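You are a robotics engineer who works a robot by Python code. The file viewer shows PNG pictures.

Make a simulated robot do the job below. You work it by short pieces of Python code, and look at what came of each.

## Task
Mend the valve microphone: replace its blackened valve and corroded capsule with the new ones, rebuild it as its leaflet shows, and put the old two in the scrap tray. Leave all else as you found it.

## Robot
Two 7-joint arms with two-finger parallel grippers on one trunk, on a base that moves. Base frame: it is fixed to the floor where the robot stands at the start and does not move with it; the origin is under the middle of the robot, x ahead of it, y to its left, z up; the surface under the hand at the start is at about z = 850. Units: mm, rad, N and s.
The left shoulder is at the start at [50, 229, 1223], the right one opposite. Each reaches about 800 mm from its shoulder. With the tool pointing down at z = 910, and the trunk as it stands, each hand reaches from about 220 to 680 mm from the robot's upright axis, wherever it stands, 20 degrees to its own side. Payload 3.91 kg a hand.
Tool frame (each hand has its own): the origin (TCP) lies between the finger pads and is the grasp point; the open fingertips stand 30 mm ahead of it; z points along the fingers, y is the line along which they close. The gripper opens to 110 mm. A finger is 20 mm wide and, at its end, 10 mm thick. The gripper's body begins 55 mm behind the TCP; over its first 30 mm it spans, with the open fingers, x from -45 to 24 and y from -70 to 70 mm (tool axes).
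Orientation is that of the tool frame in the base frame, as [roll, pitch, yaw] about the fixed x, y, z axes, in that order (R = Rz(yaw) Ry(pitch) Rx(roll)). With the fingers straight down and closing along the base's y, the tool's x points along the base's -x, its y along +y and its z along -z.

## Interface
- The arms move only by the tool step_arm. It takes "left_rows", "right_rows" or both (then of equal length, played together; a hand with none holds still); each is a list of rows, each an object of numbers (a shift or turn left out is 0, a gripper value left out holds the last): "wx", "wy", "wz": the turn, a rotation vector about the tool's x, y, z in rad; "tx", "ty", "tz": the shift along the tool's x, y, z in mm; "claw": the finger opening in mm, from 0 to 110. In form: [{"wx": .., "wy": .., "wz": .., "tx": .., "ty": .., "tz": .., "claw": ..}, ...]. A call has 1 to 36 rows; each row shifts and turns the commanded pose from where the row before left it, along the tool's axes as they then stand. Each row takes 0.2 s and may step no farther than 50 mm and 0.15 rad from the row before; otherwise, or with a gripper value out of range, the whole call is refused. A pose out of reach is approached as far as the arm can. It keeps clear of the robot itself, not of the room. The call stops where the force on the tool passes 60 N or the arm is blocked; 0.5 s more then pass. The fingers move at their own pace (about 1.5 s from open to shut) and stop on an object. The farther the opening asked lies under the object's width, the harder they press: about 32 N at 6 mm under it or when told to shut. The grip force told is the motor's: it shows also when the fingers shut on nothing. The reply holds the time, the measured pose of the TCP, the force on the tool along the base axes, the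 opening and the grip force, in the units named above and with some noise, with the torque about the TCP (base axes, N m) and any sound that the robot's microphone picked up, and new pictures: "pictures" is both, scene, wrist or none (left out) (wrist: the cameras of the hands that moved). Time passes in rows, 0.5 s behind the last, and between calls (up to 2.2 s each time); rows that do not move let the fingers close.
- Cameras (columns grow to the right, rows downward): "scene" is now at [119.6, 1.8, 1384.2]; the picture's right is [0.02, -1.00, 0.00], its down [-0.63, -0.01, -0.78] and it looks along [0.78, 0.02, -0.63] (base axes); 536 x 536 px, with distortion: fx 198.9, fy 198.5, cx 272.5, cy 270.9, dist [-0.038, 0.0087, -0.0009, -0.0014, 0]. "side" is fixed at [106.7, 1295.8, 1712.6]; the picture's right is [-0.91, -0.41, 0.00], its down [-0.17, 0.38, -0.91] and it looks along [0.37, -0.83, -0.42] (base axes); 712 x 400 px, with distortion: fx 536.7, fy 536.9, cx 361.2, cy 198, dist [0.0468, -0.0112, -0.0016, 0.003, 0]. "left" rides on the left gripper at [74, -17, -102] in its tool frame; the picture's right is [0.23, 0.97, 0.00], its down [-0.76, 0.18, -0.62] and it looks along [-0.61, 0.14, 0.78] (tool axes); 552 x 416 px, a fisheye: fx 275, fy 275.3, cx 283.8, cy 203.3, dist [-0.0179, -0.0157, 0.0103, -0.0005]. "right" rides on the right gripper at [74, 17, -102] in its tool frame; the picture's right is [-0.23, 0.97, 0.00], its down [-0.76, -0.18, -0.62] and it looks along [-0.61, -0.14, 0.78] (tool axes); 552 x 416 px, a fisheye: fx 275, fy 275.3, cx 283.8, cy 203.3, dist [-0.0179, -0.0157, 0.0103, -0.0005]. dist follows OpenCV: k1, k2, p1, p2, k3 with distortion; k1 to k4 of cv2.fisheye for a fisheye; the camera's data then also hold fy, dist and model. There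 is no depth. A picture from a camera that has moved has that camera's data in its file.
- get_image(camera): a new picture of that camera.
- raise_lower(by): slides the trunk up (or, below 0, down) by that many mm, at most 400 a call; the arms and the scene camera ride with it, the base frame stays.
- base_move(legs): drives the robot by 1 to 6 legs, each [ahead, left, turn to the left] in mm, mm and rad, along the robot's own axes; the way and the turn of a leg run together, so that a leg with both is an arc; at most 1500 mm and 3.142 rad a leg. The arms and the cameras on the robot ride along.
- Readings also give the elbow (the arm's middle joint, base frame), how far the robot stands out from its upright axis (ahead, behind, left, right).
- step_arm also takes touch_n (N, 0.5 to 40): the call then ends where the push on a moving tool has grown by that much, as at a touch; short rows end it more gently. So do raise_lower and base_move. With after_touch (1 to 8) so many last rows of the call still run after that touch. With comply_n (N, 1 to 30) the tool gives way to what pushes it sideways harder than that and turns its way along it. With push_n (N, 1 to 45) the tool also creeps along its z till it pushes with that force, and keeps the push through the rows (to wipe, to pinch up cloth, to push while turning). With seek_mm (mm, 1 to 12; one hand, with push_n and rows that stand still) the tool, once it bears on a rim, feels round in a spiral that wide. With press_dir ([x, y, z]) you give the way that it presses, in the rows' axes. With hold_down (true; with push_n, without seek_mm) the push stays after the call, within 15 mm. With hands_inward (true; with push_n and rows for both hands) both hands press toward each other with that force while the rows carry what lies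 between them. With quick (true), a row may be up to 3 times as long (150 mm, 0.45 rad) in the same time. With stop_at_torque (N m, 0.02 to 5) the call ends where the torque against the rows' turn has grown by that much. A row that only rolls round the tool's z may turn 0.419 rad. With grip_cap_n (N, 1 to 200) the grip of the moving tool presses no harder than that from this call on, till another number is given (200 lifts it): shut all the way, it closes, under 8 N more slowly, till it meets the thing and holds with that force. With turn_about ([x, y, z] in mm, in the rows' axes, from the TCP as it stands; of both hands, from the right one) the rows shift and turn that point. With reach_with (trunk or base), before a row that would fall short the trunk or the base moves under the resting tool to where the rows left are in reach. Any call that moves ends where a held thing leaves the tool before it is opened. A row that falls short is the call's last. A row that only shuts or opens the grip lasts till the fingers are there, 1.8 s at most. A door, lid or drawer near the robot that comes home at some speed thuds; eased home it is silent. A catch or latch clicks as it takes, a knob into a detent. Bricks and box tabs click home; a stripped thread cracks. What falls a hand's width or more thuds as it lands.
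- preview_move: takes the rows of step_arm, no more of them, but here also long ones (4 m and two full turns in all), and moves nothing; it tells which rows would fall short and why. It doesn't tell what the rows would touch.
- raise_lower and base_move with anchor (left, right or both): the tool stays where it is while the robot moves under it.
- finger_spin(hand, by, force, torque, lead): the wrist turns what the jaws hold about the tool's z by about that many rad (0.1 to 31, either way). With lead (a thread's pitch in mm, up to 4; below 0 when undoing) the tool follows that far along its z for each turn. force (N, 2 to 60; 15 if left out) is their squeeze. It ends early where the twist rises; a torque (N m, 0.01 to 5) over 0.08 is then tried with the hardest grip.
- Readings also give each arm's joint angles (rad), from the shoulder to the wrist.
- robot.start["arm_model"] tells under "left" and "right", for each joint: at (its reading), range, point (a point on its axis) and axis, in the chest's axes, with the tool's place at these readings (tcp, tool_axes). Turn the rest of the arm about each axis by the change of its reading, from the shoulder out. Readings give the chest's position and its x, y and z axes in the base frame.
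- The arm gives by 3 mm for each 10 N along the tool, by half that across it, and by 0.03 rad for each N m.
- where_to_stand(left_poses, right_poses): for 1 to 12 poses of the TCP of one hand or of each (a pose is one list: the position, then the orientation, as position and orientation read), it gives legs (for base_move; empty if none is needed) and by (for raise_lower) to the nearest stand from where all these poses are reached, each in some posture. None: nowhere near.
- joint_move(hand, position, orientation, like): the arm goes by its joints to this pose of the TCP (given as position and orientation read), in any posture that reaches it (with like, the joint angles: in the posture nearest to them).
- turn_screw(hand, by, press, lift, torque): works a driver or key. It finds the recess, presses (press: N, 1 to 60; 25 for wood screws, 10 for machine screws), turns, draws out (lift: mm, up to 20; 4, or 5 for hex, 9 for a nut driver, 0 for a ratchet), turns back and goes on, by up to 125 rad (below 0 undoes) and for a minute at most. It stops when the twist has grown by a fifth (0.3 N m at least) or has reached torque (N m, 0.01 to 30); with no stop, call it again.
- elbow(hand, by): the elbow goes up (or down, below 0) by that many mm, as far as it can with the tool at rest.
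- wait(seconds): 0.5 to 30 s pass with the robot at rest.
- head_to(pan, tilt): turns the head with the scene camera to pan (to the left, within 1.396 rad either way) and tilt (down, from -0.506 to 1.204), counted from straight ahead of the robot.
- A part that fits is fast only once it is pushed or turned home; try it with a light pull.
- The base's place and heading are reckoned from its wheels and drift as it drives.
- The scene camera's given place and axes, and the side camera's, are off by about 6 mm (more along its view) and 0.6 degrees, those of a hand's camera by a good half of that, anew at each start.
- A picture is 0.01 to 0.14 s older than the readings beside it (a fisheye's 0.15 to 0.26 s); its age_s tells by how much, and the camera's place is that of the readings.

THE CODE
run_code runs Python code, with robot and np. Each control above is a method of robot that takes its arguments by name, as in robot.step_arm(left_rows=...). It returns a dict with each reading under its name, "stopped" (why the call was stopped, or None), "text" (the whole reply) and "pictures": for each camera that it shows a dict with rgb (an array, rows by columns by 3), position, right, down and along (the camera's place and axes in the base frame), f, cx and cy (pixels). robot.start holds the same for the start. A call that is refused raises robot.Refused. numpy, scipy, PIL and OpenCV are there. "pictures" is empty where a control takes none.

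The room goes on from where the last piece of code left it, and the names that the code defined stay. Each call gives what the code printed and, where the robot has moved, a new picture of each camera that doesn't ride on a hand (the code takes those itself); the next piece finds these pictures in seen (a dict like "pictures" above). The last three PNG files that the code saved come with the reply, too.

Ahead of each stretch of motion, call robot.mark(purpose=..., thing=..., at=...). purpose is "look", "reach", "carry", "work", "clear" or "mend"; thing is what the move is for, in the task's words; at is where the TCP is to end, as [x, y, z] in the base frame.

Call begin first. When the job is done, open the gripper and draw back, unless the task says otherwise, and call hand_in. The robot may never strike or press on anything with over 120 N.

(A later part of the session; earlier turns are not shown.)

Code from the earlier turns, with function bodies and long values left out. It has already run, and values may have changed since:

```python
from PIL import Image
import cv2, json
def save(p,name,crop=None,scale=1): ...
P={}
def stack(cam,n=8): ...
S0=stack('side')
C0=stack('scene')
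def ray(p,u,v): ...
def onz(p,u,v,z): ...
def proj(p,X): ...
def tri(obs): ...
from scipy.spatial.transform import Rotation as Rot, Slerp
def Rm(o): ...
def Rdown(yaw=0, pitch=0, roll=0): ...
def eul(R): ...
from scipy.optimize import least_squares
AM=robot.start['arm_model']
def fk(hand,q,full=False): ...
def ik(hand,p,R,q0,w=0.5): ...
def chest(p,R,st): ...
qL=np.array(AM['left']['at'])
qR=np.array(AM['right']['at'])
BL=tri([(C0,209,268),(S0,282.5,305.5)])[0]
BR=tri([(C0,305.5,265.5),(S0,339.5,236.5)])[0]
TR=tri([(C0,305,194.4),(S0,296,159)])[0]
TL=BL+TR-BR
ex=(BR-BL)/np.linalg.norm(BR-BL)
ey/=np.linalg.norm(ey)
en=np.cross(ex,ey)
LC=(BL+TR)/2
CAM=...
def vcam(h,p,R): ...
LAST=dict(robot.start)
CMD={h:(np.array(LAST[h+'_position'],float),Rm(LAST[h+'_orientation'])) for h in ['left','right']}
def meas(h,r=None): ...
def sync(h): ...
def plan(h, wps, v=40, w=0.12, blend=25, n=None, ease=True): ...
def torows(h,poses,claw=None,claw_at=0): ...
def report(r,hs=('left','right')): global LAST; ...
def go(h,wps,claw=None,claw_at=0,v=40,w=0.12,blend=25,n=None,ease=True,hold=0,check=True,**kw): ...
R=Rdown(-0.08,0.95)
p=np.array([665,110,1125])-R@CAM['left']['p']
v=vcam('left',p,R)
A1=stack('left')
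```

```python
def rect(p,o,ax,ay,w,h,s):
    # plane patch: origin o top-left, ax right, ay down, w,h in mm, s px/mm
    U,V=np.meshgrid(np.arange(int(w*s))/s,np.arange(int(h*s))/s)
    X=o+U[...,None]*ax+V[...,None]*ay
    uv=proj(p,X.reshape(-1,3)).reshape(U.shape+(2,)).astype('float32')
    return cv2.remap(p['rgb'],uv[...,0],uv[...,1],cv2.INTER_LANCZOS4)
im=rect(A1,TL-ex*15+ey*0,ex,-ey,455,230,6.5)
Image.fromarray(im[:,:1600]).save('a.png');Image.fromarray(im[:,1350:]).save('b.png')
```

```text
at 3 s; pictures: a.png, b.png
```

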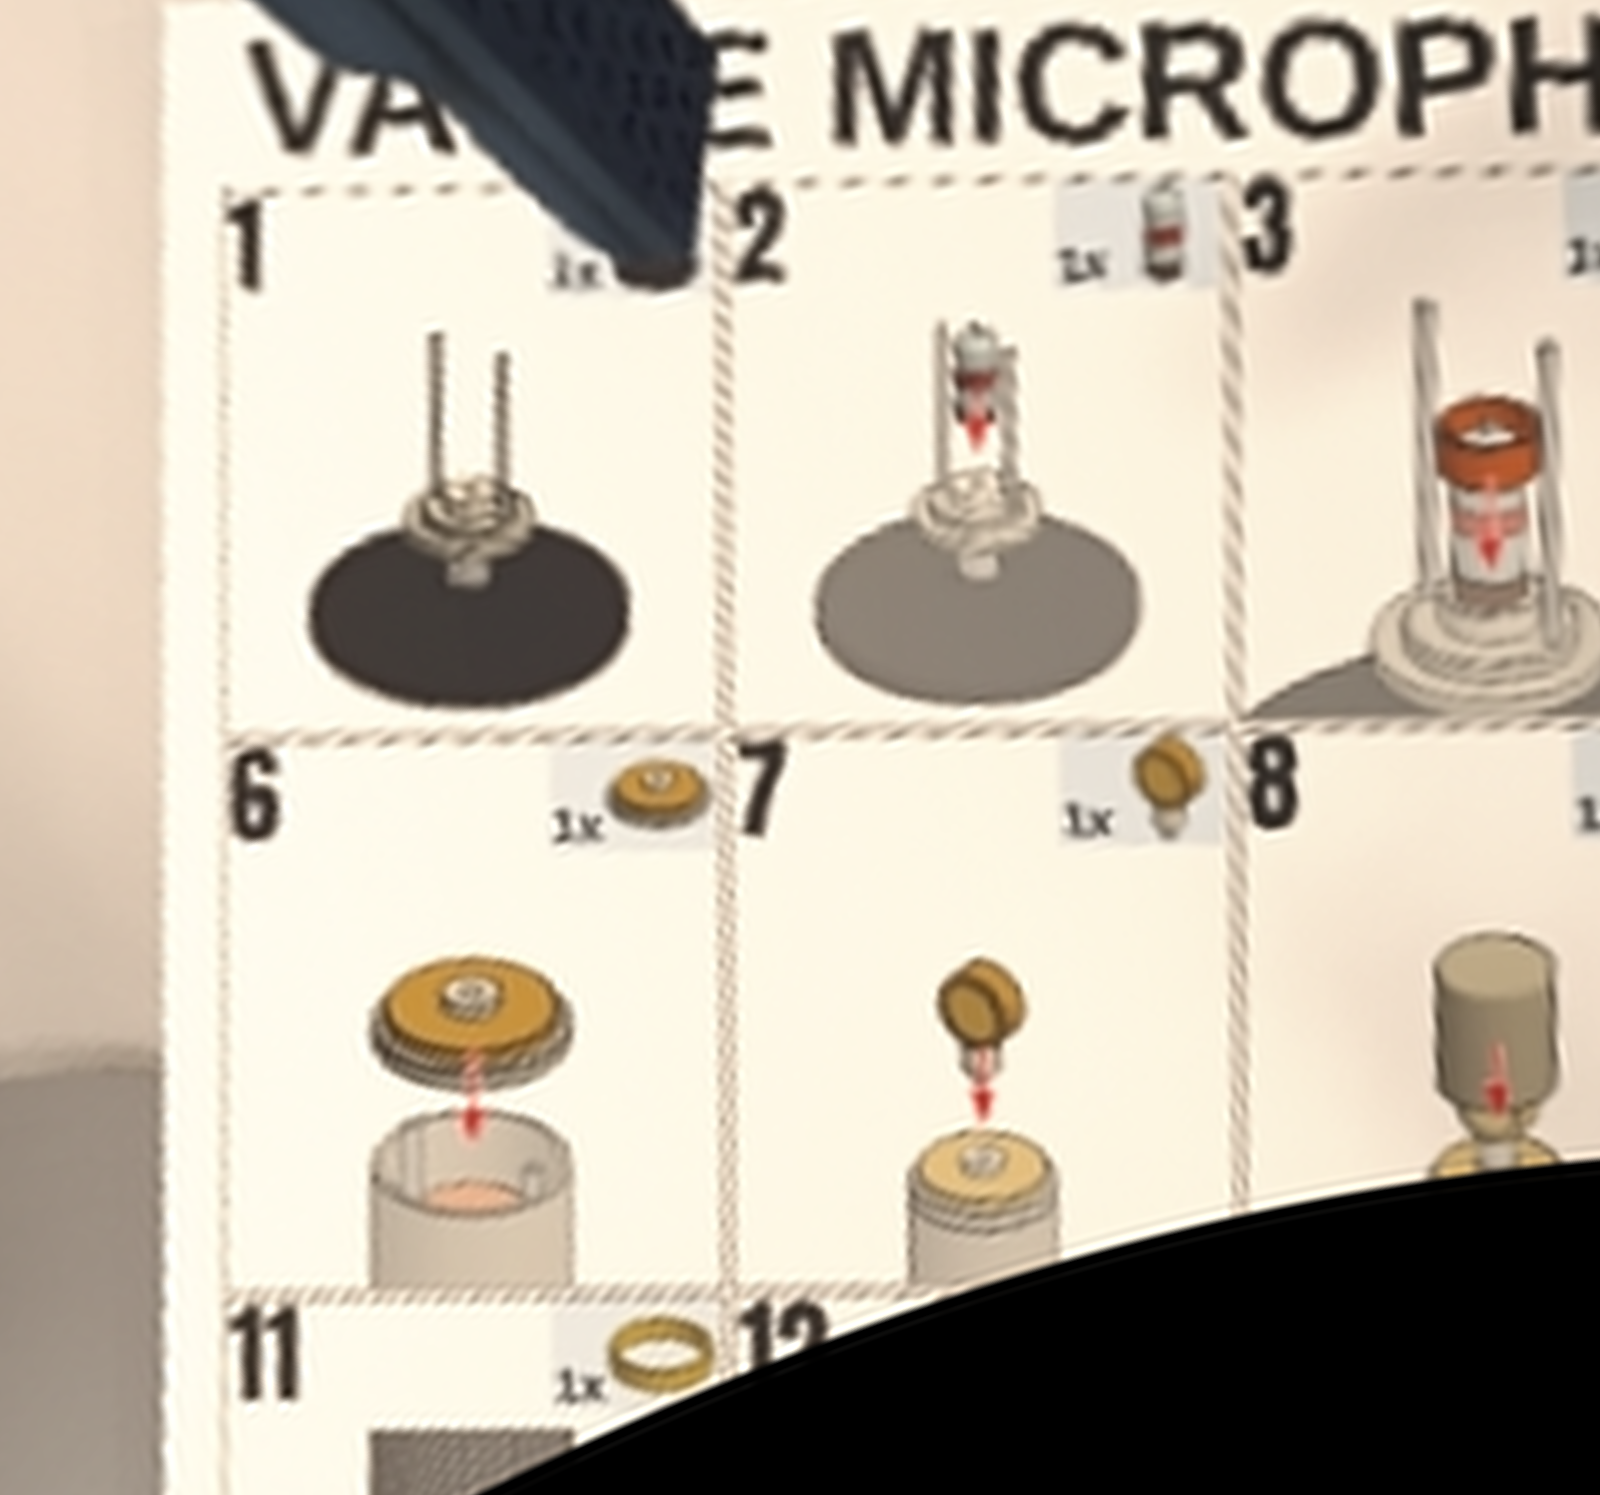

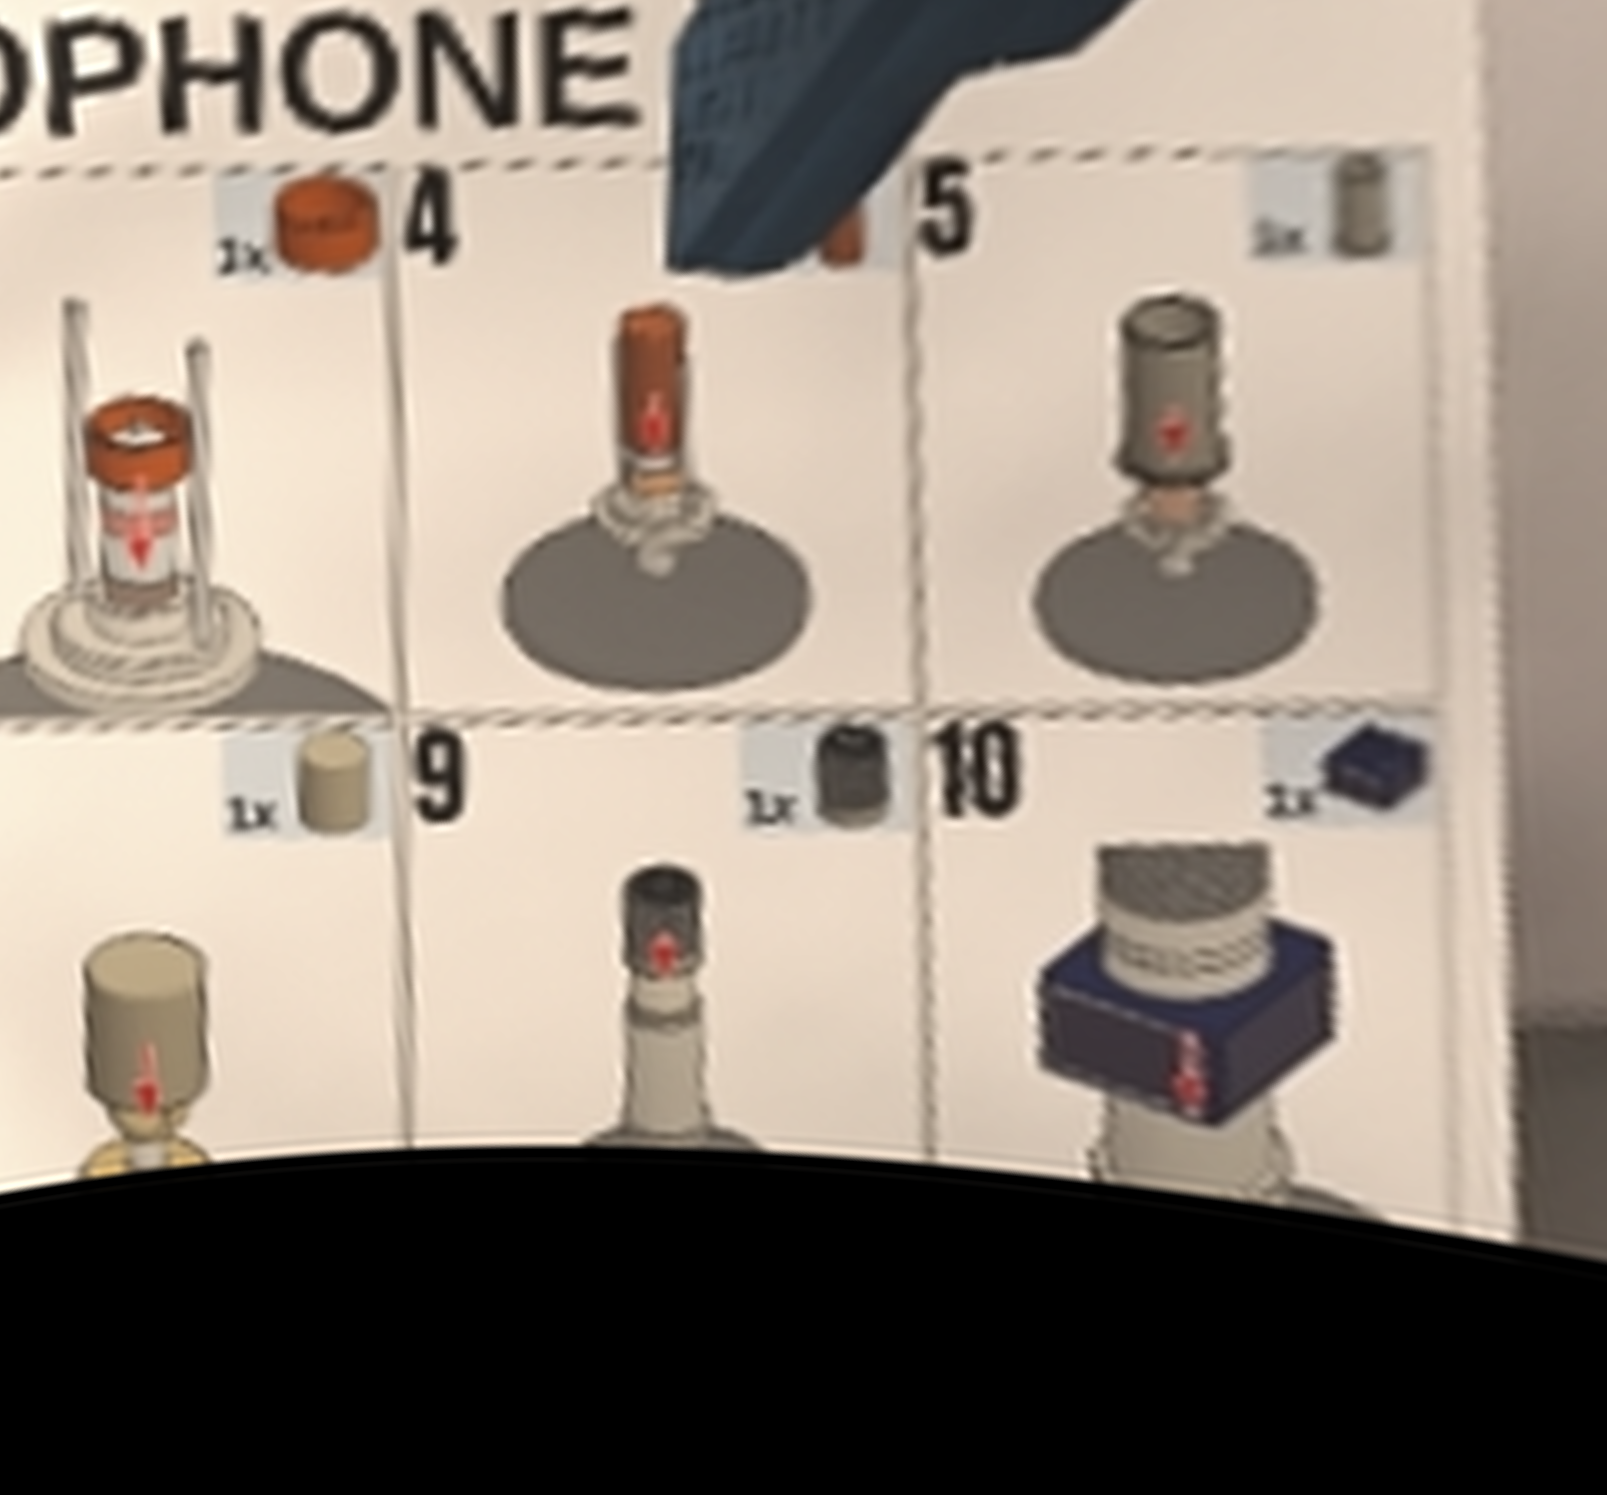

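```python
R=Rdown(-0.2,0.62);p=np.array([655,110,1075])-R@CAM['left']['p']
v=vcam('left',p,R);print(p,proj(v,[TL,TR,BL,BR,LC,(TL+TR)/2,(BL+BR)/2,[652,-57,850],[652,-57,1087]]).round().tolist(),ik('left',*chest(p,R,(0,0,0,1223)),np.array(LAST['left_joint angles'])))
robot.mark(purpose='look',thing='leaflet',at=p.tolist())
r=go('left',[(p,R)])
A2=stack('left');save(A2,'l.png',scale=2)
im=rect(A2,TL-ex*15-ey*100,ex,-ey,455,220,6.5)
Image.fromarray(im[:,:1600]).save('a.png');Image.fromarray(im[:,1350:]).save('b.png')
```

```text
[ 775.49  102.92 1034.98] [[451.0, 329.0], [113.0, 274.0], [493.0, 53.0], [115.0, 38.0], [275.0, 171.0], [267.0, 315.0], [286.0, 15.0], [108.0, -103.0], [-142.0, 177.0]] (array([ 1.53, -0.04, -1.69,  0.28, -1.57,  0.84, -2.97]), np.float64(14.202644812973205))
Traceback (most recent call last):
  File "code9", line 5, in <module>
    r=go('left',[(p,R)])
  File "code7", line 54, in go
    if 'every row is in reach' not in t: raise Exception(t)
                                         ^^^^^^^^^^^^^^^^^^
Exception: left hand would fall short: row 4, 5 (row 4: joint 7 at its end (1 is at the shoulder); short by 18.0 mm and 0.07 rad; no clear posture reaches the last pose from here; it does with the base 100.0 mm ahead and 0.0 to the left; with reach_with the robot looks for a place from which the rows are in reach)
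at 3 s; pictures: scene, side
```

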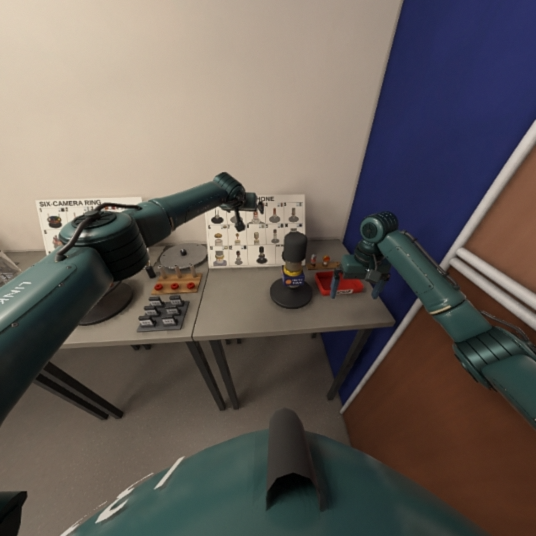

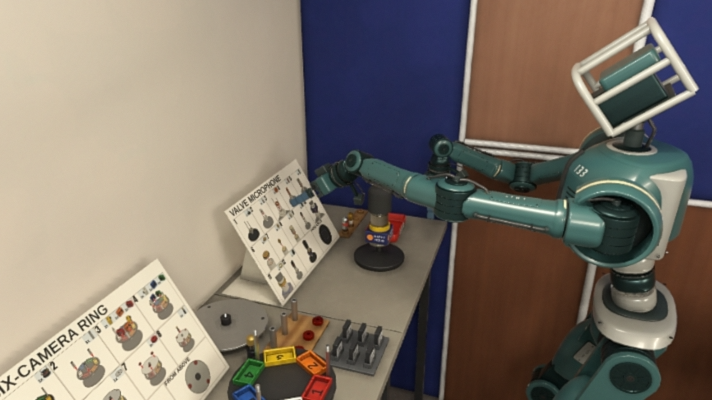

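```python
R=Rdown(-0.08,0.66);p=np.array([625,115,1070])-R@CAM['left']['p']
v=vcam('left',p,R);print(p,proj(v,[TL,TR,BL,BR,LC,(TL+TR)/2,(BL+BR)/2]).round().tolist(),ik('left',*chest(p,R,(0,0,0,1223)),np.array(LAST['left_joint angles'])))
robot.mark(purpose='look',thing='leaflet',at=p.tolist())
r=go('left',[(p,R)])
A2=stack('left');save(A2,'l.png',scale=2)
im=rect(A2,TL-ex*15-ey*100,ex,-ey,455,220,6.5)
Image.fromarray(im[:,:1600]).save('a.png');Image.fromarray(im[:,1350:]).save('b.png')
```

```text
[ 746.97  122.28 1034.79] [[402.0, 320.0], [92.0, 260.0], [458.0, 70.0], [99.0, 34.0], [242.0, 171.0], [233.0, 299.0], [262.0, 24.0]] (array([ 1.52,  0.16, -1.62,  0.66, -1.88,  0.91, -2.6 ]), np.float64(0.00037865147025072896))
left p [ 746.9  123.7 1035. ] err [-0.07  1.42  0.21] rot [-5.  2. -1.] F [-0.1, 0.0, -0.3] T [0.03, -0.03, 0.0] w 110.0 g 0.0 elb [360.7, 263.2, 1209.1]
  >> left joints allow a turn about the tool's z of: [0.349, -5.76]
at 4 s; pictures: scene, side, l.png, a.png, b.png
```

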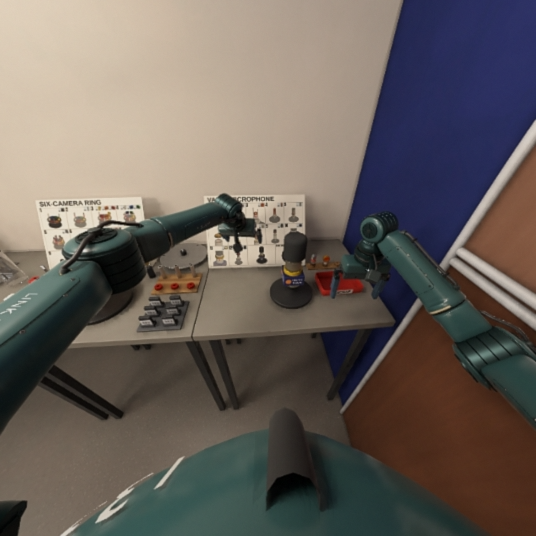

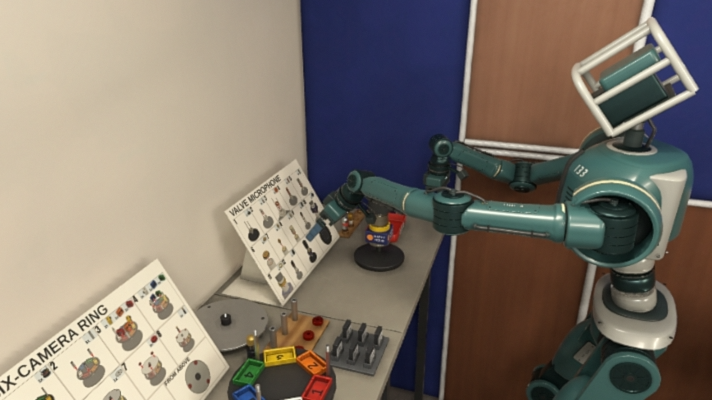

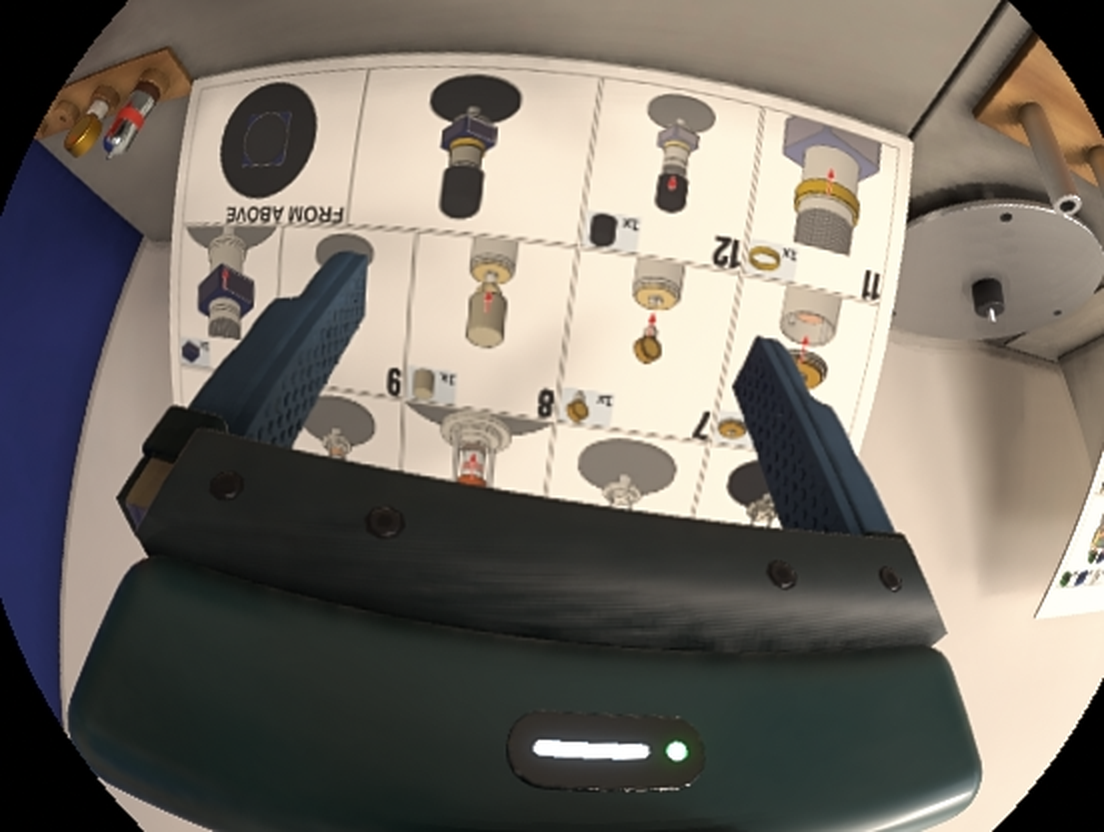

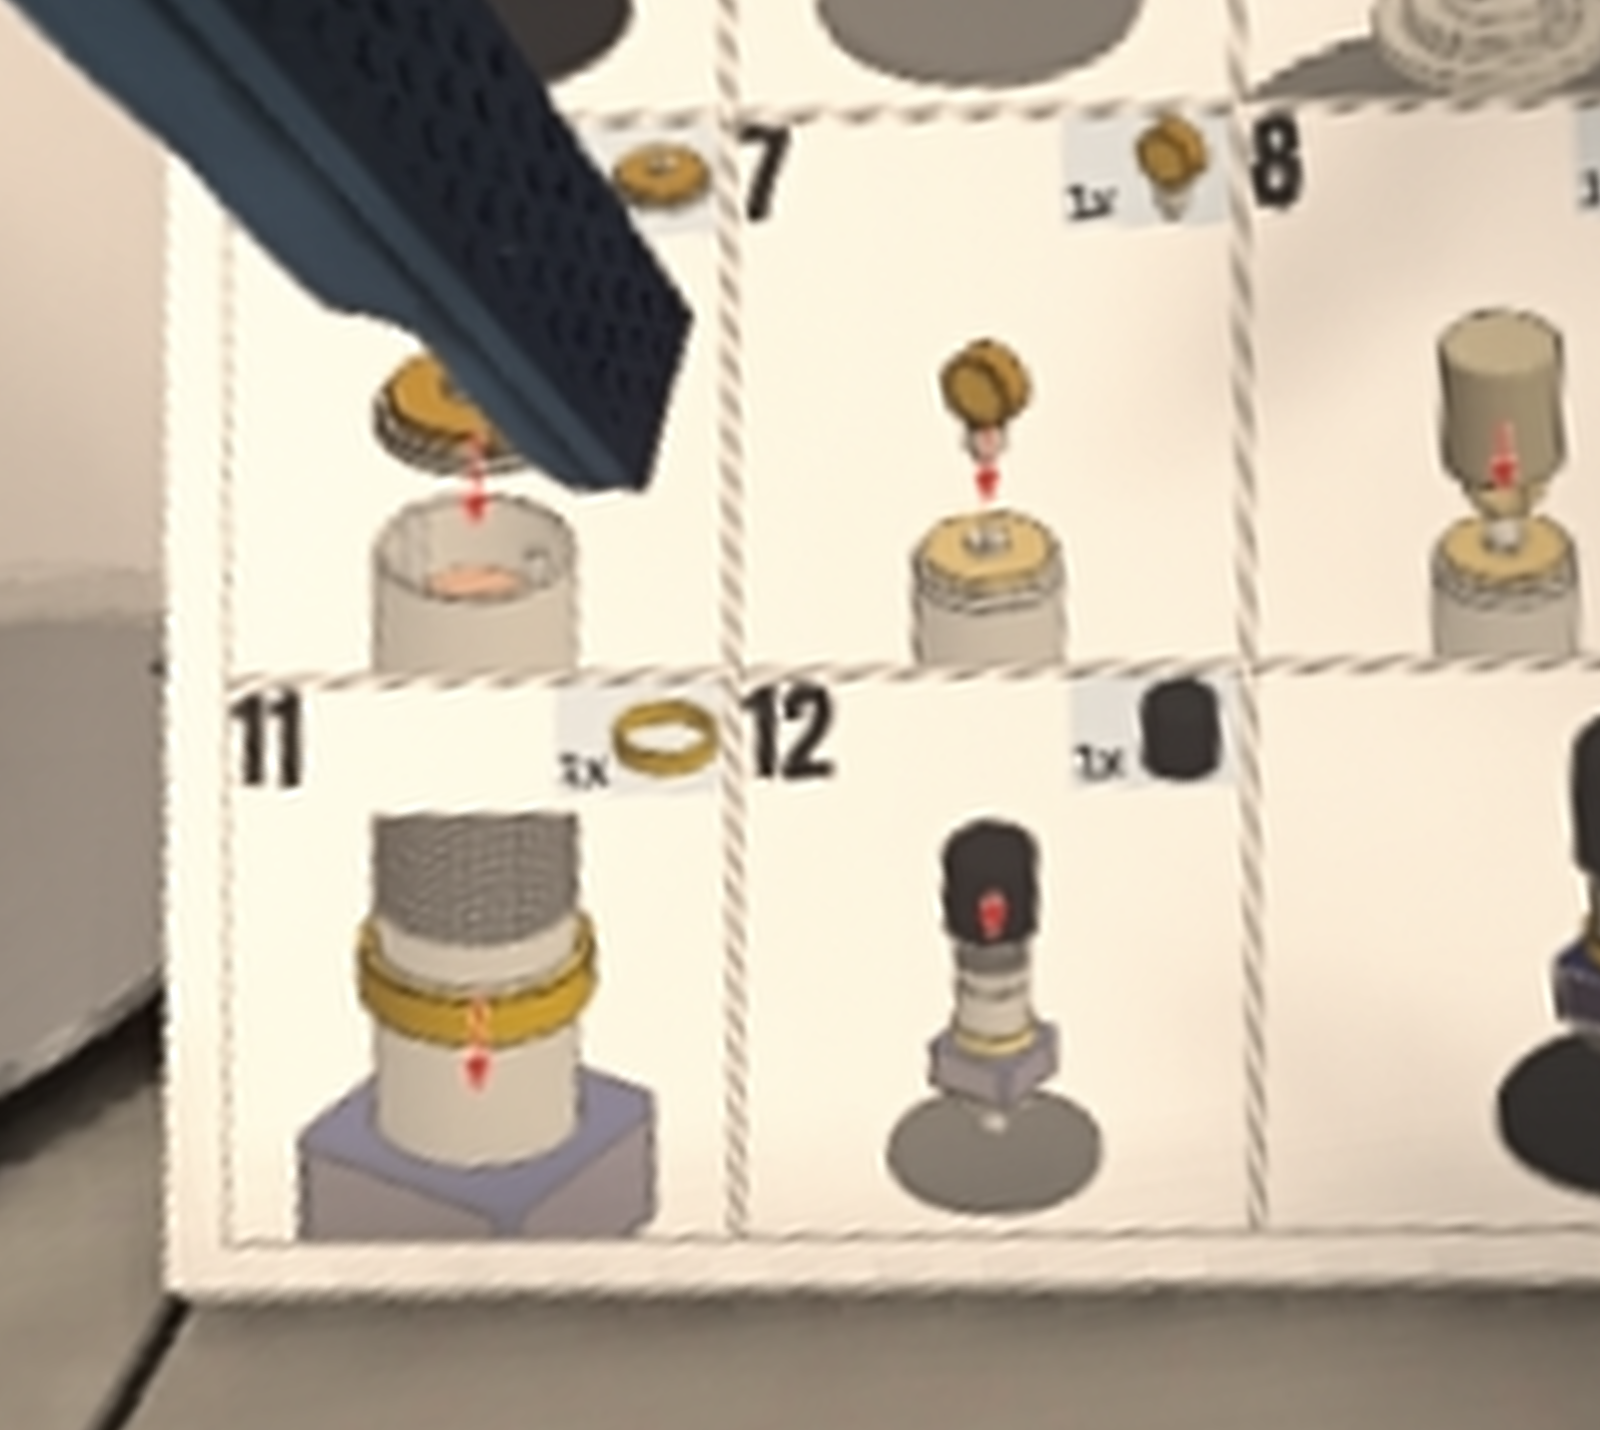

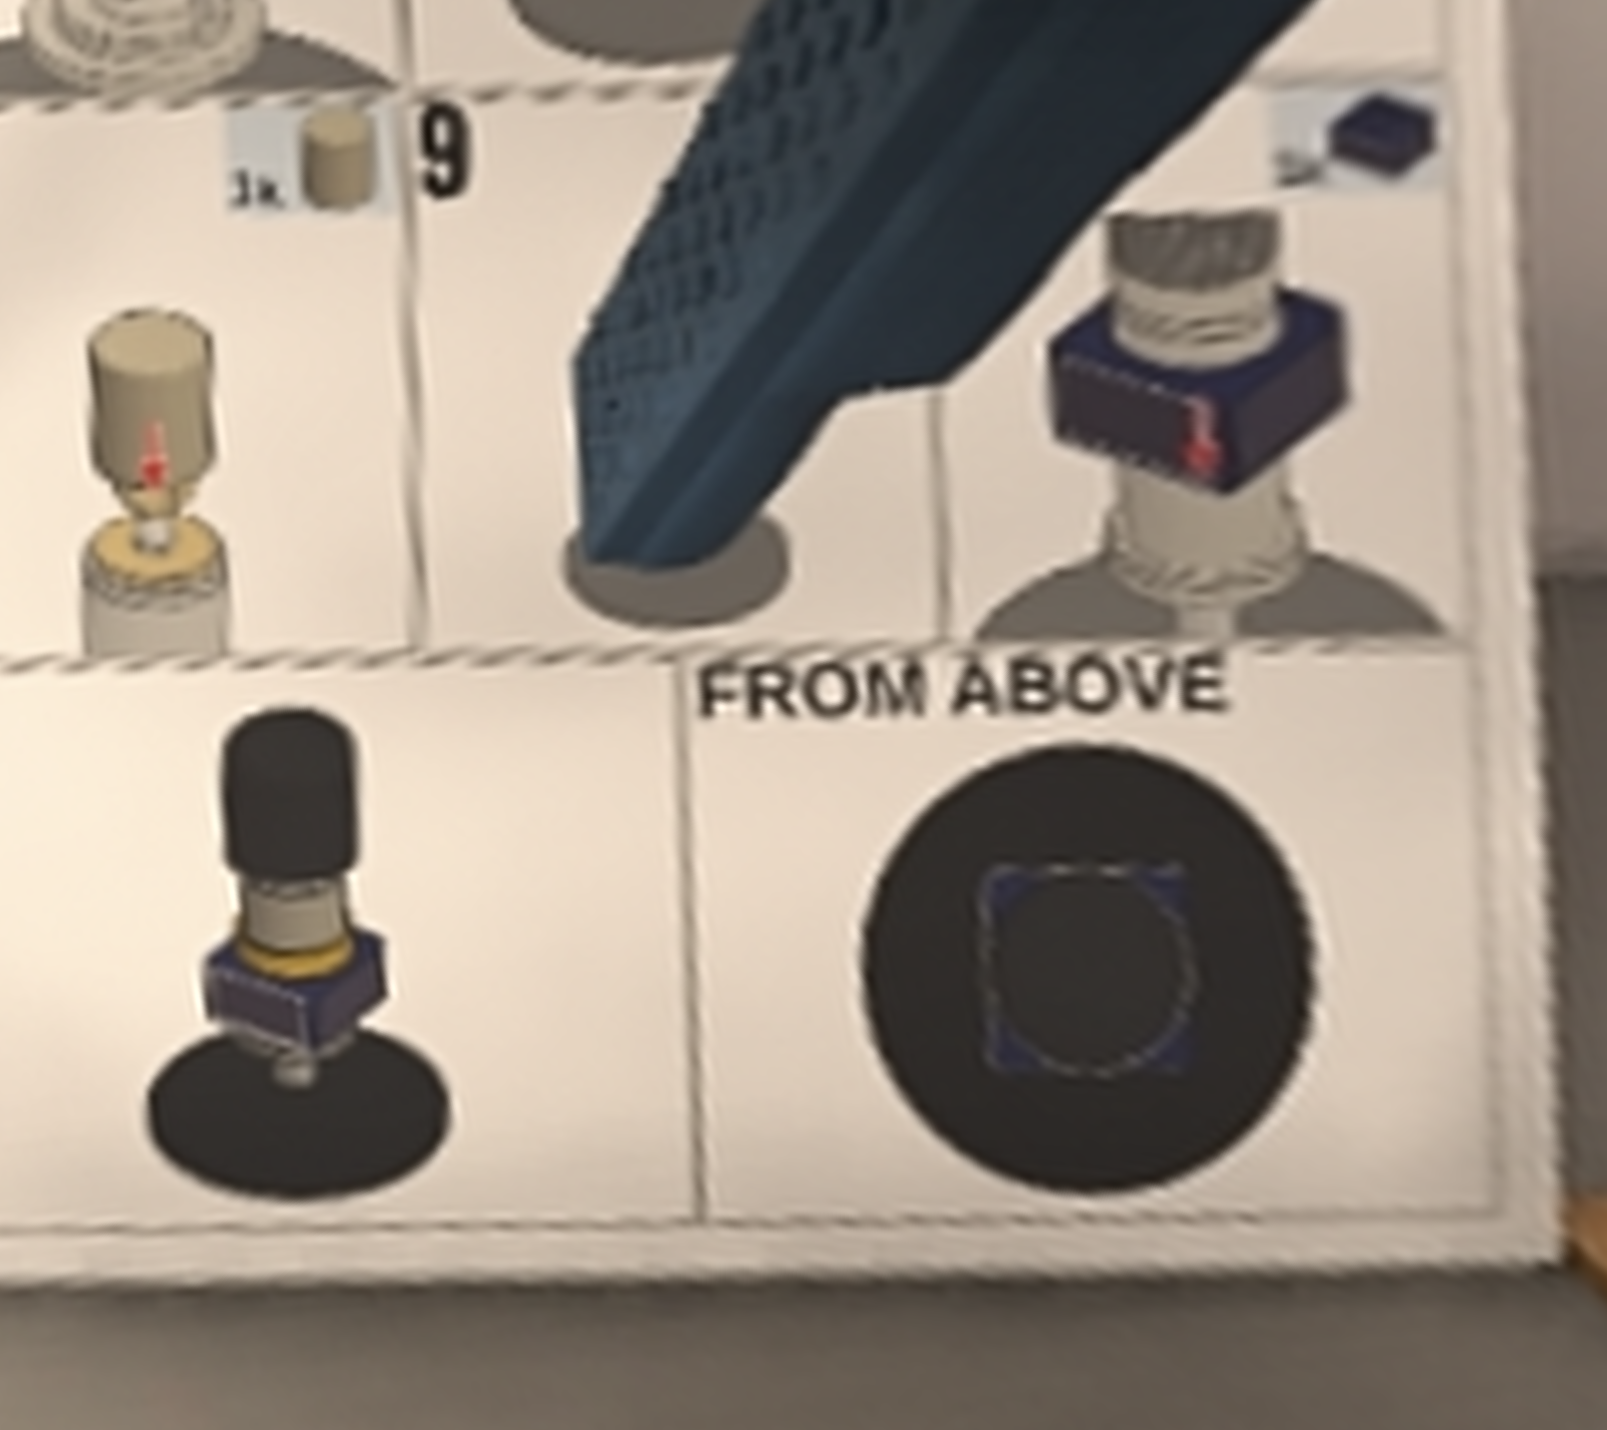

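```python
print('feet',onz(P['left'],305,64,0),onz(P['left'],322,66,0),onz(P['right'],391,24,0),onz(P['right'],409,19,0))
print('table corner L',tri([(P['left'],363,113),(C0,192,337)]),'R',tri([(P['left'],58,102),(P['right'],134,146)]))
for L,Rr in [([[900,300,900,*eul(Rdown())]],None),([[1000,250,900,*eul(Rdown())]],None),(None,[[824,-219,890,*eul(Rdown())]]),([[652,-57,1200,*eul(Rdown())],[652,-57,930,*eul(Rdown())]],[[824,-219,890,*eul(Rdown())]]),([[652,-57,1150,*eul(Rdown())]],None),([[1100,250,900,*eul(Rdown())]],None)]:
    kw={}
    if L: kw['left_poses']=L
    if Rr: kw['right_poses']=Rr
    print(robot.where_to_stand(**kw)['text'].replace('\n',' '))
# mic profile from the side picture: pixel rows on the axis
def axis_z(p,u,v,xy):
    o,d=ray(p,u,v);t=((np.array(xy)-o[:2])@d[:2])/(d[:2]@d[:2]);X=o+t*d;return X
for n,(a,b) in dict(base=((835,640),(1137,640)),foam_top=((920,245),(1063,245)),foam_bot=((920,360),(1061,360)),tube=((932,420),(1040,420)),ring=((924,455),(1050,455))).items():
    A=axis_z(S0,215+a[0]/6-.4,150+a[1]/6-.4,(652,-57));B=axis_z(S0,215+b[0]/6-.4,150+b[1]/6-.4,(652,-57));print(n,np.linalg.norm(A-B).round(1),(A+B)/2)
```

```text
feet [521.98 223.14   0.  ] [510.11 303.33   0.  ] [526.72 213.54   0.  ] [507.58 297.8    0.  ]
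table corner L (array([460.65, 256.99, 842.16]), [0.4, 0.4]) R (array([ 532.47, -397.99,  844.79]), [2.1, 2.1])
legs: [[225.0, 75.0, 0.0], [0.0, 0.0, -1.047]] by: -100.0
legs: [[225.0, 75.0, 0.0], [0.0, 0.0, -1.047]] by: -100.0
legs: [[300.0, -75.0, 0.0]] by: -100.0
legs: [[300.0, -75.0, 0.0]] by: -100.0
legs: [[225.0, 0.0, 0.0]] by: 0.0
legs: None by: None
base 157.5 [648.18 -53.94 847.  ]
foam_top 70.6 [ 649.58  -57.05 1070.72]
foam_bot 70.7 [ 649.2   -57.2  1007.64]
tube 54.7 [650.98 -56.86 973.67]
ring 64.1 [650.19 -56.97 953.82]
at 4 s; pictures: scene, side
```

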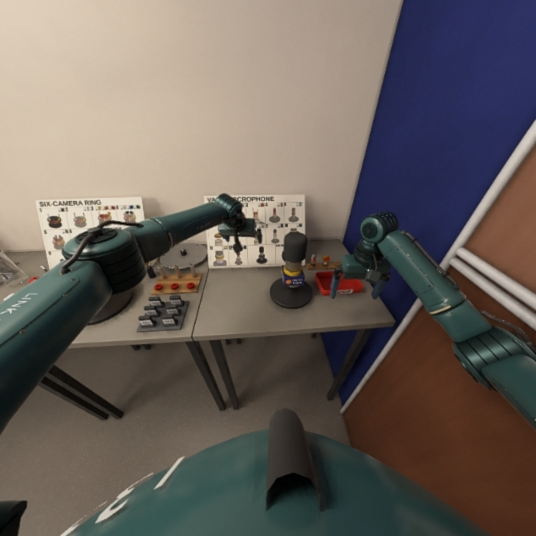

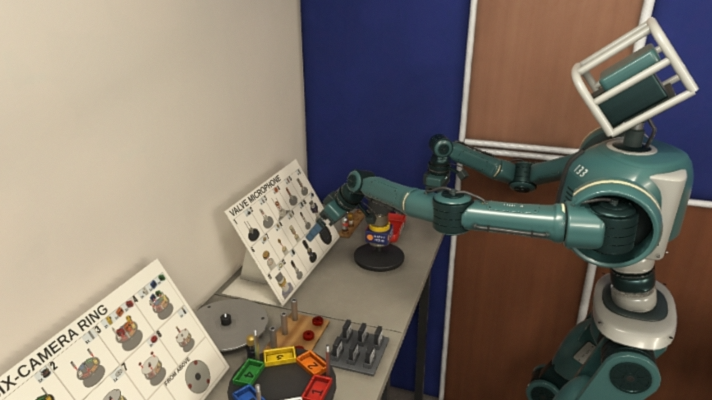

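```python
def simpath(h,poses,st,q):
    out=[]
    for p,R in poses:
        q,e=ik(h,*chest(p,R,st),q,w=2.0);out.append((q,e))
    return out
def world(pc,st): return Rot.from_euler('z',st[2]).as_matrix()@pc+[st[0],st[1],st[3]]
def prev(h,wps):
    # long rows, one per waypoint
    return robot.preview_move(**{h+'_rows':torows(h,[(np.array(p,float),R) for p,R in wps])})['text']
off=np.array([218,85,0.]);M=np.array([650,-57,0.])
Z=lambda z:np.array([0,0,z*1.0])
print(prev('left',[(np.array([610,-20,1170])-off,Rdown(0)),(M+Z(1075)-off,Rdown(0)),(M+Z(1180)-off,Rdown(0)),(np.array([740,200,1000])-off,Rdown(0)),(np.array([740,200,920])-off,Rdown(0))]))
print(prev('left',[(np.array([640,0,1170])-off,Rdown(1.66)),(M+Z(1075)-off,Rdown(1.66)),(M+Z(1180)-off,Rdown(1.66)),(M+Z(1130)-off,Rdown(1.66,-1.0)),(M+Z(930)-off,Rdown(1.66,-1.0)),(np.array([560,100,950])-off,Rdown(1.66,-1.0)),(np.array([560,100,872])-off,Rdown(1.66,-1.0))]))
print(prev('left',[(np.array([640,0,1170])-off,Rdown(1.66)),(M+Z(930)-off,Rdown(1.66)),(np.array([520,60,1000])-off,Rdown(1.66)),(np.array([520,60,878])-off,Rdown(1.66)),(np.array([510,210,878])-off,Rdown(1.66))]))
print(prev('right',[(np.array([715,-265,1010])-off,Rdown(0)),(np.array([824,-219,900])-off,Rdown(0)),(np.array([824,-162,900])-off,Rdown(0)),(np.array([824,-162,980])-off,Rdown(0)),(M+Z(1050)-off,Rdown(1.66)),(M+Z(940)-off,Rdown(1.66))]))
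st=(218,85,0,1223)
for p in [[715,-265,1010],[740,-260,990],[824,-219,900],[650,-57,1050]]:
    ps=[(np.array([745,-136,1000])*(1-t)+np.array(p)*t,Rdown()) for t in np.linspace(0,1,6)]
    q,e=simpath('right',ps,st,qR)[-1];print(p,q,round(e,1),world(fk('right',q,True)[2][3],st))
```

```text
every row is in reach
left hand would fall short: row 2 (row 2: the arm would meet the other arm; short by 6.0 mm and 0.0 rad; another posture of the arm reaches the last pose; with reach_with the robot looks for a place from which the rows are in reach)
every row is in reach
every row is in reach
[715, -265, 1010] [ 0.89  0.82 -0.6   1.55  1.08 -1.95  0.41] 0.0 [ 449.79 -361.95 1096.68]
[740, -260, 990] [ 0.92  0.75 -0.64  1.42  1.02 -1.9   0.36] 0.0 [ 465.2  -346.13 1093.53]
[824, -219, 900] [ 1.06  0.43 -0.79  0.81  0.87 -1.6   0.19] 0.0 [ 526.03 -259.29 1094.03]
[650, -57, 1050] [ 1.16  0.59 -1.    1.88  1.33 -1.98  1.14] 0.0 [ 517.47 -301.59 1125.86]
at 4 s; pictures: scene, side
```

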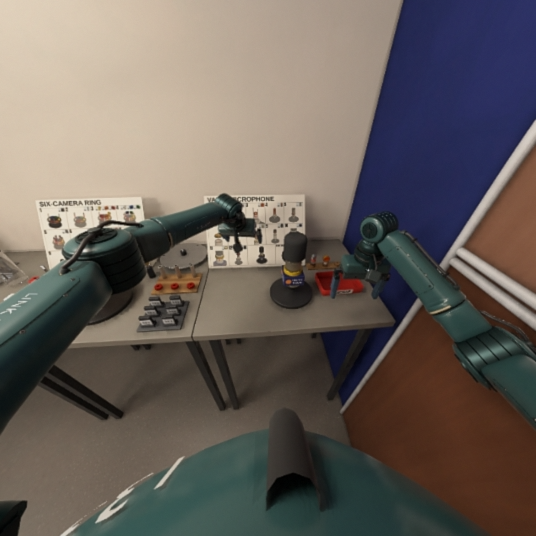

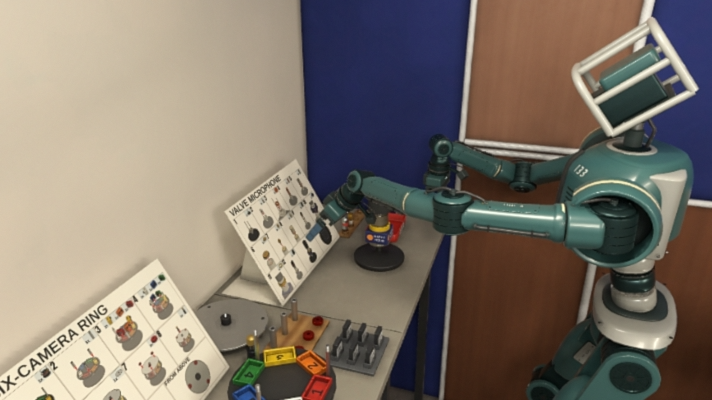

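```python
def go2(L,Rr,clawL=None,clawR=None,v=40,w=0.12,blend=25,**kw):
    n=max(len(plan('left',L,v,w,blend)),len(plan('right',Rr,v,w,blend)))
    a=plan('left',L,v,w,blend,n);b=plan('right',Rr,v,w,blend,n)
    rows=dict(left_rows=torows('left',a,clawL),right_rows=torows('right',b,clawR))
    t=robot.preview_move(**rows)['text']
    if 'every row is in reach' not in t: raise Exception(t)
    r=robot.step_arm(**rows,**kw);CMD['left']=a[-1];CMD['right']=b[-1];report(r)
    if r.get('stopped'): sync('left');sync('right')
    return r
robot.mark(purpose='reach',thing='microphone',at=[615,-35,1165])
r=robot.base_move(legs=[[0,85,0]]);report(r);print(r['robot x, y, heading'],r['chest position'],r['chest axes'],r['stands out']);sync('left');sync('right')
r=go2([(np.array([615-218,-35,1165]),Rdown(0.09))],[(np.array([785-218,-215,1000]),Rdown(0.09))],clawL=95)
print(r['stands out'],r['left_joint angles'],r['right_joint angles'])
```

```text
left p [ 746.7  211.8 1035.7] err [-0.27 89.52  0.91] rot [-6.  2.  1.] F [0.7, 0.0, 0.7] T [-0.02, 0.02, 0.02] w 110.0 g 0.0 elb [359.8, 349.7, 1206.2]
right p [ 526.9 -133.2 1000.4] err [-0.1 87.8  0.3] rot [-0. -0.  2.] F [0.2, -0.4, -0.2] T [-0.01, -0.01, -0.02] w 110.1 g 0.0 elb [289.4, -272.8, 1075.6]
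[-1.2, 85.8, -0.0] [-0.0, 87.0, 1223.4] [[1.0, 0.0015, 0.0], [-0.0015, 1.0, -0.0002], [0.0, 0.0002, 1.0]] [777.0, 295.0, 322.0, 436.0]
left p [ 396.3  -33.7 1162.7] err [-0.7  1.3 -2.3] rot [-1. -3.  6.] F [-0.1, -0.6, 0.7] T [-0.01, -0.03, 0.02] w 94.9 g 0.0 elb [343.7, 257.3, 1297.4]
right p [ 566.7 -214.6 1000.5] err [-0.3  0.4  0.5] rot [ 3. -4.  3.] F [-0.4, 1.1, 0.1] T [0.02, -0.02, 0.01] w 110.1 g 0.1 elb [291.0, -314.9, 1131.4]
  >> left joints allow a turn about the tool's z of: [1.396, -5.061] | right joints allow a turn about the tool's z of: [2.793, -3.316]
[612.0, 295.0, 295.0, 476.0] [1.806, -0.126, -1.417, 1.309, -1.379, 1.747, -1.58] [1.152, 0.651, -0.916, 1.225, 1.119, -1.799, 0.321]
at 9 s; pictures: scene, side
```

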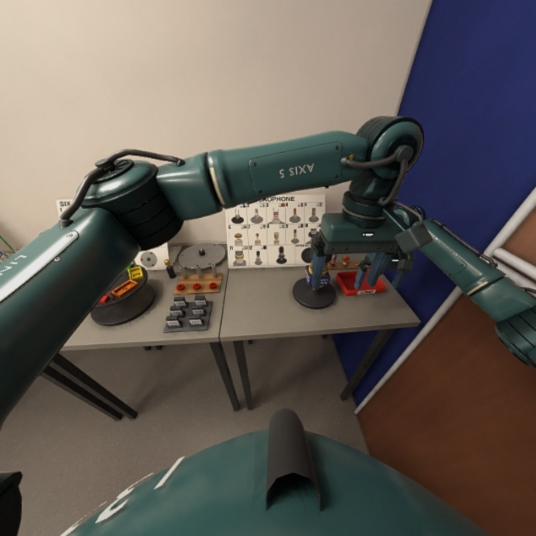

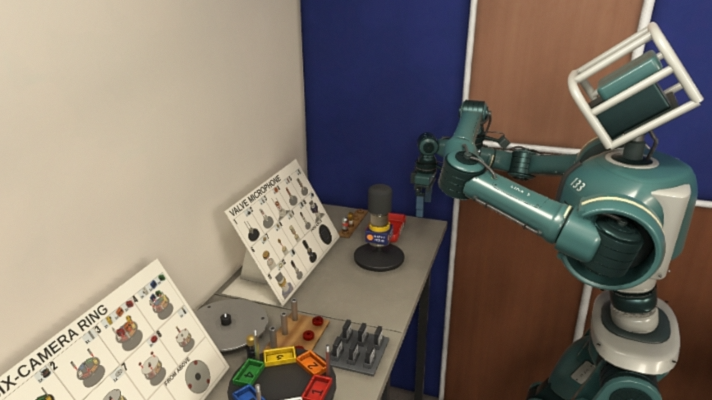

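```python
C1=stack('scene');S1=stack('side');L1=stack('left');R1=stack('right')
save(C1,'s.png',crop=(300,100,536,436),scale=4);save(L1,'l.png',scale=2);save(R1,'r.png',scale=2)
# vertical post: bearings from the side camera and the scene cameras
def bearing_x(obs):
    A=np.zeros((2,2));b=np.zeros(2)
    for p,u,v in obs:
        o,d=ray(p,u,v);d=d[:2]/np.linalg.norm(d[:2]);M_=np.eye(2)-np.outer(d,d);A+=M_;b+=M_@o[:2]
    return np.linalg.solve(A,b)
print('post',bearing_x([(S0,467,100),(C0,480,204)]),bearing_x([(S0,467,100),(C0,400,332)]),bearing_x([(S0,467,100),(C1,420,333)]))
```

```text
post [ 487.68 -383.09] [ 491.76 -401.04] [ 485.34 -372.77]
at 9 s; pictures: s.png, l.png, r.png
```

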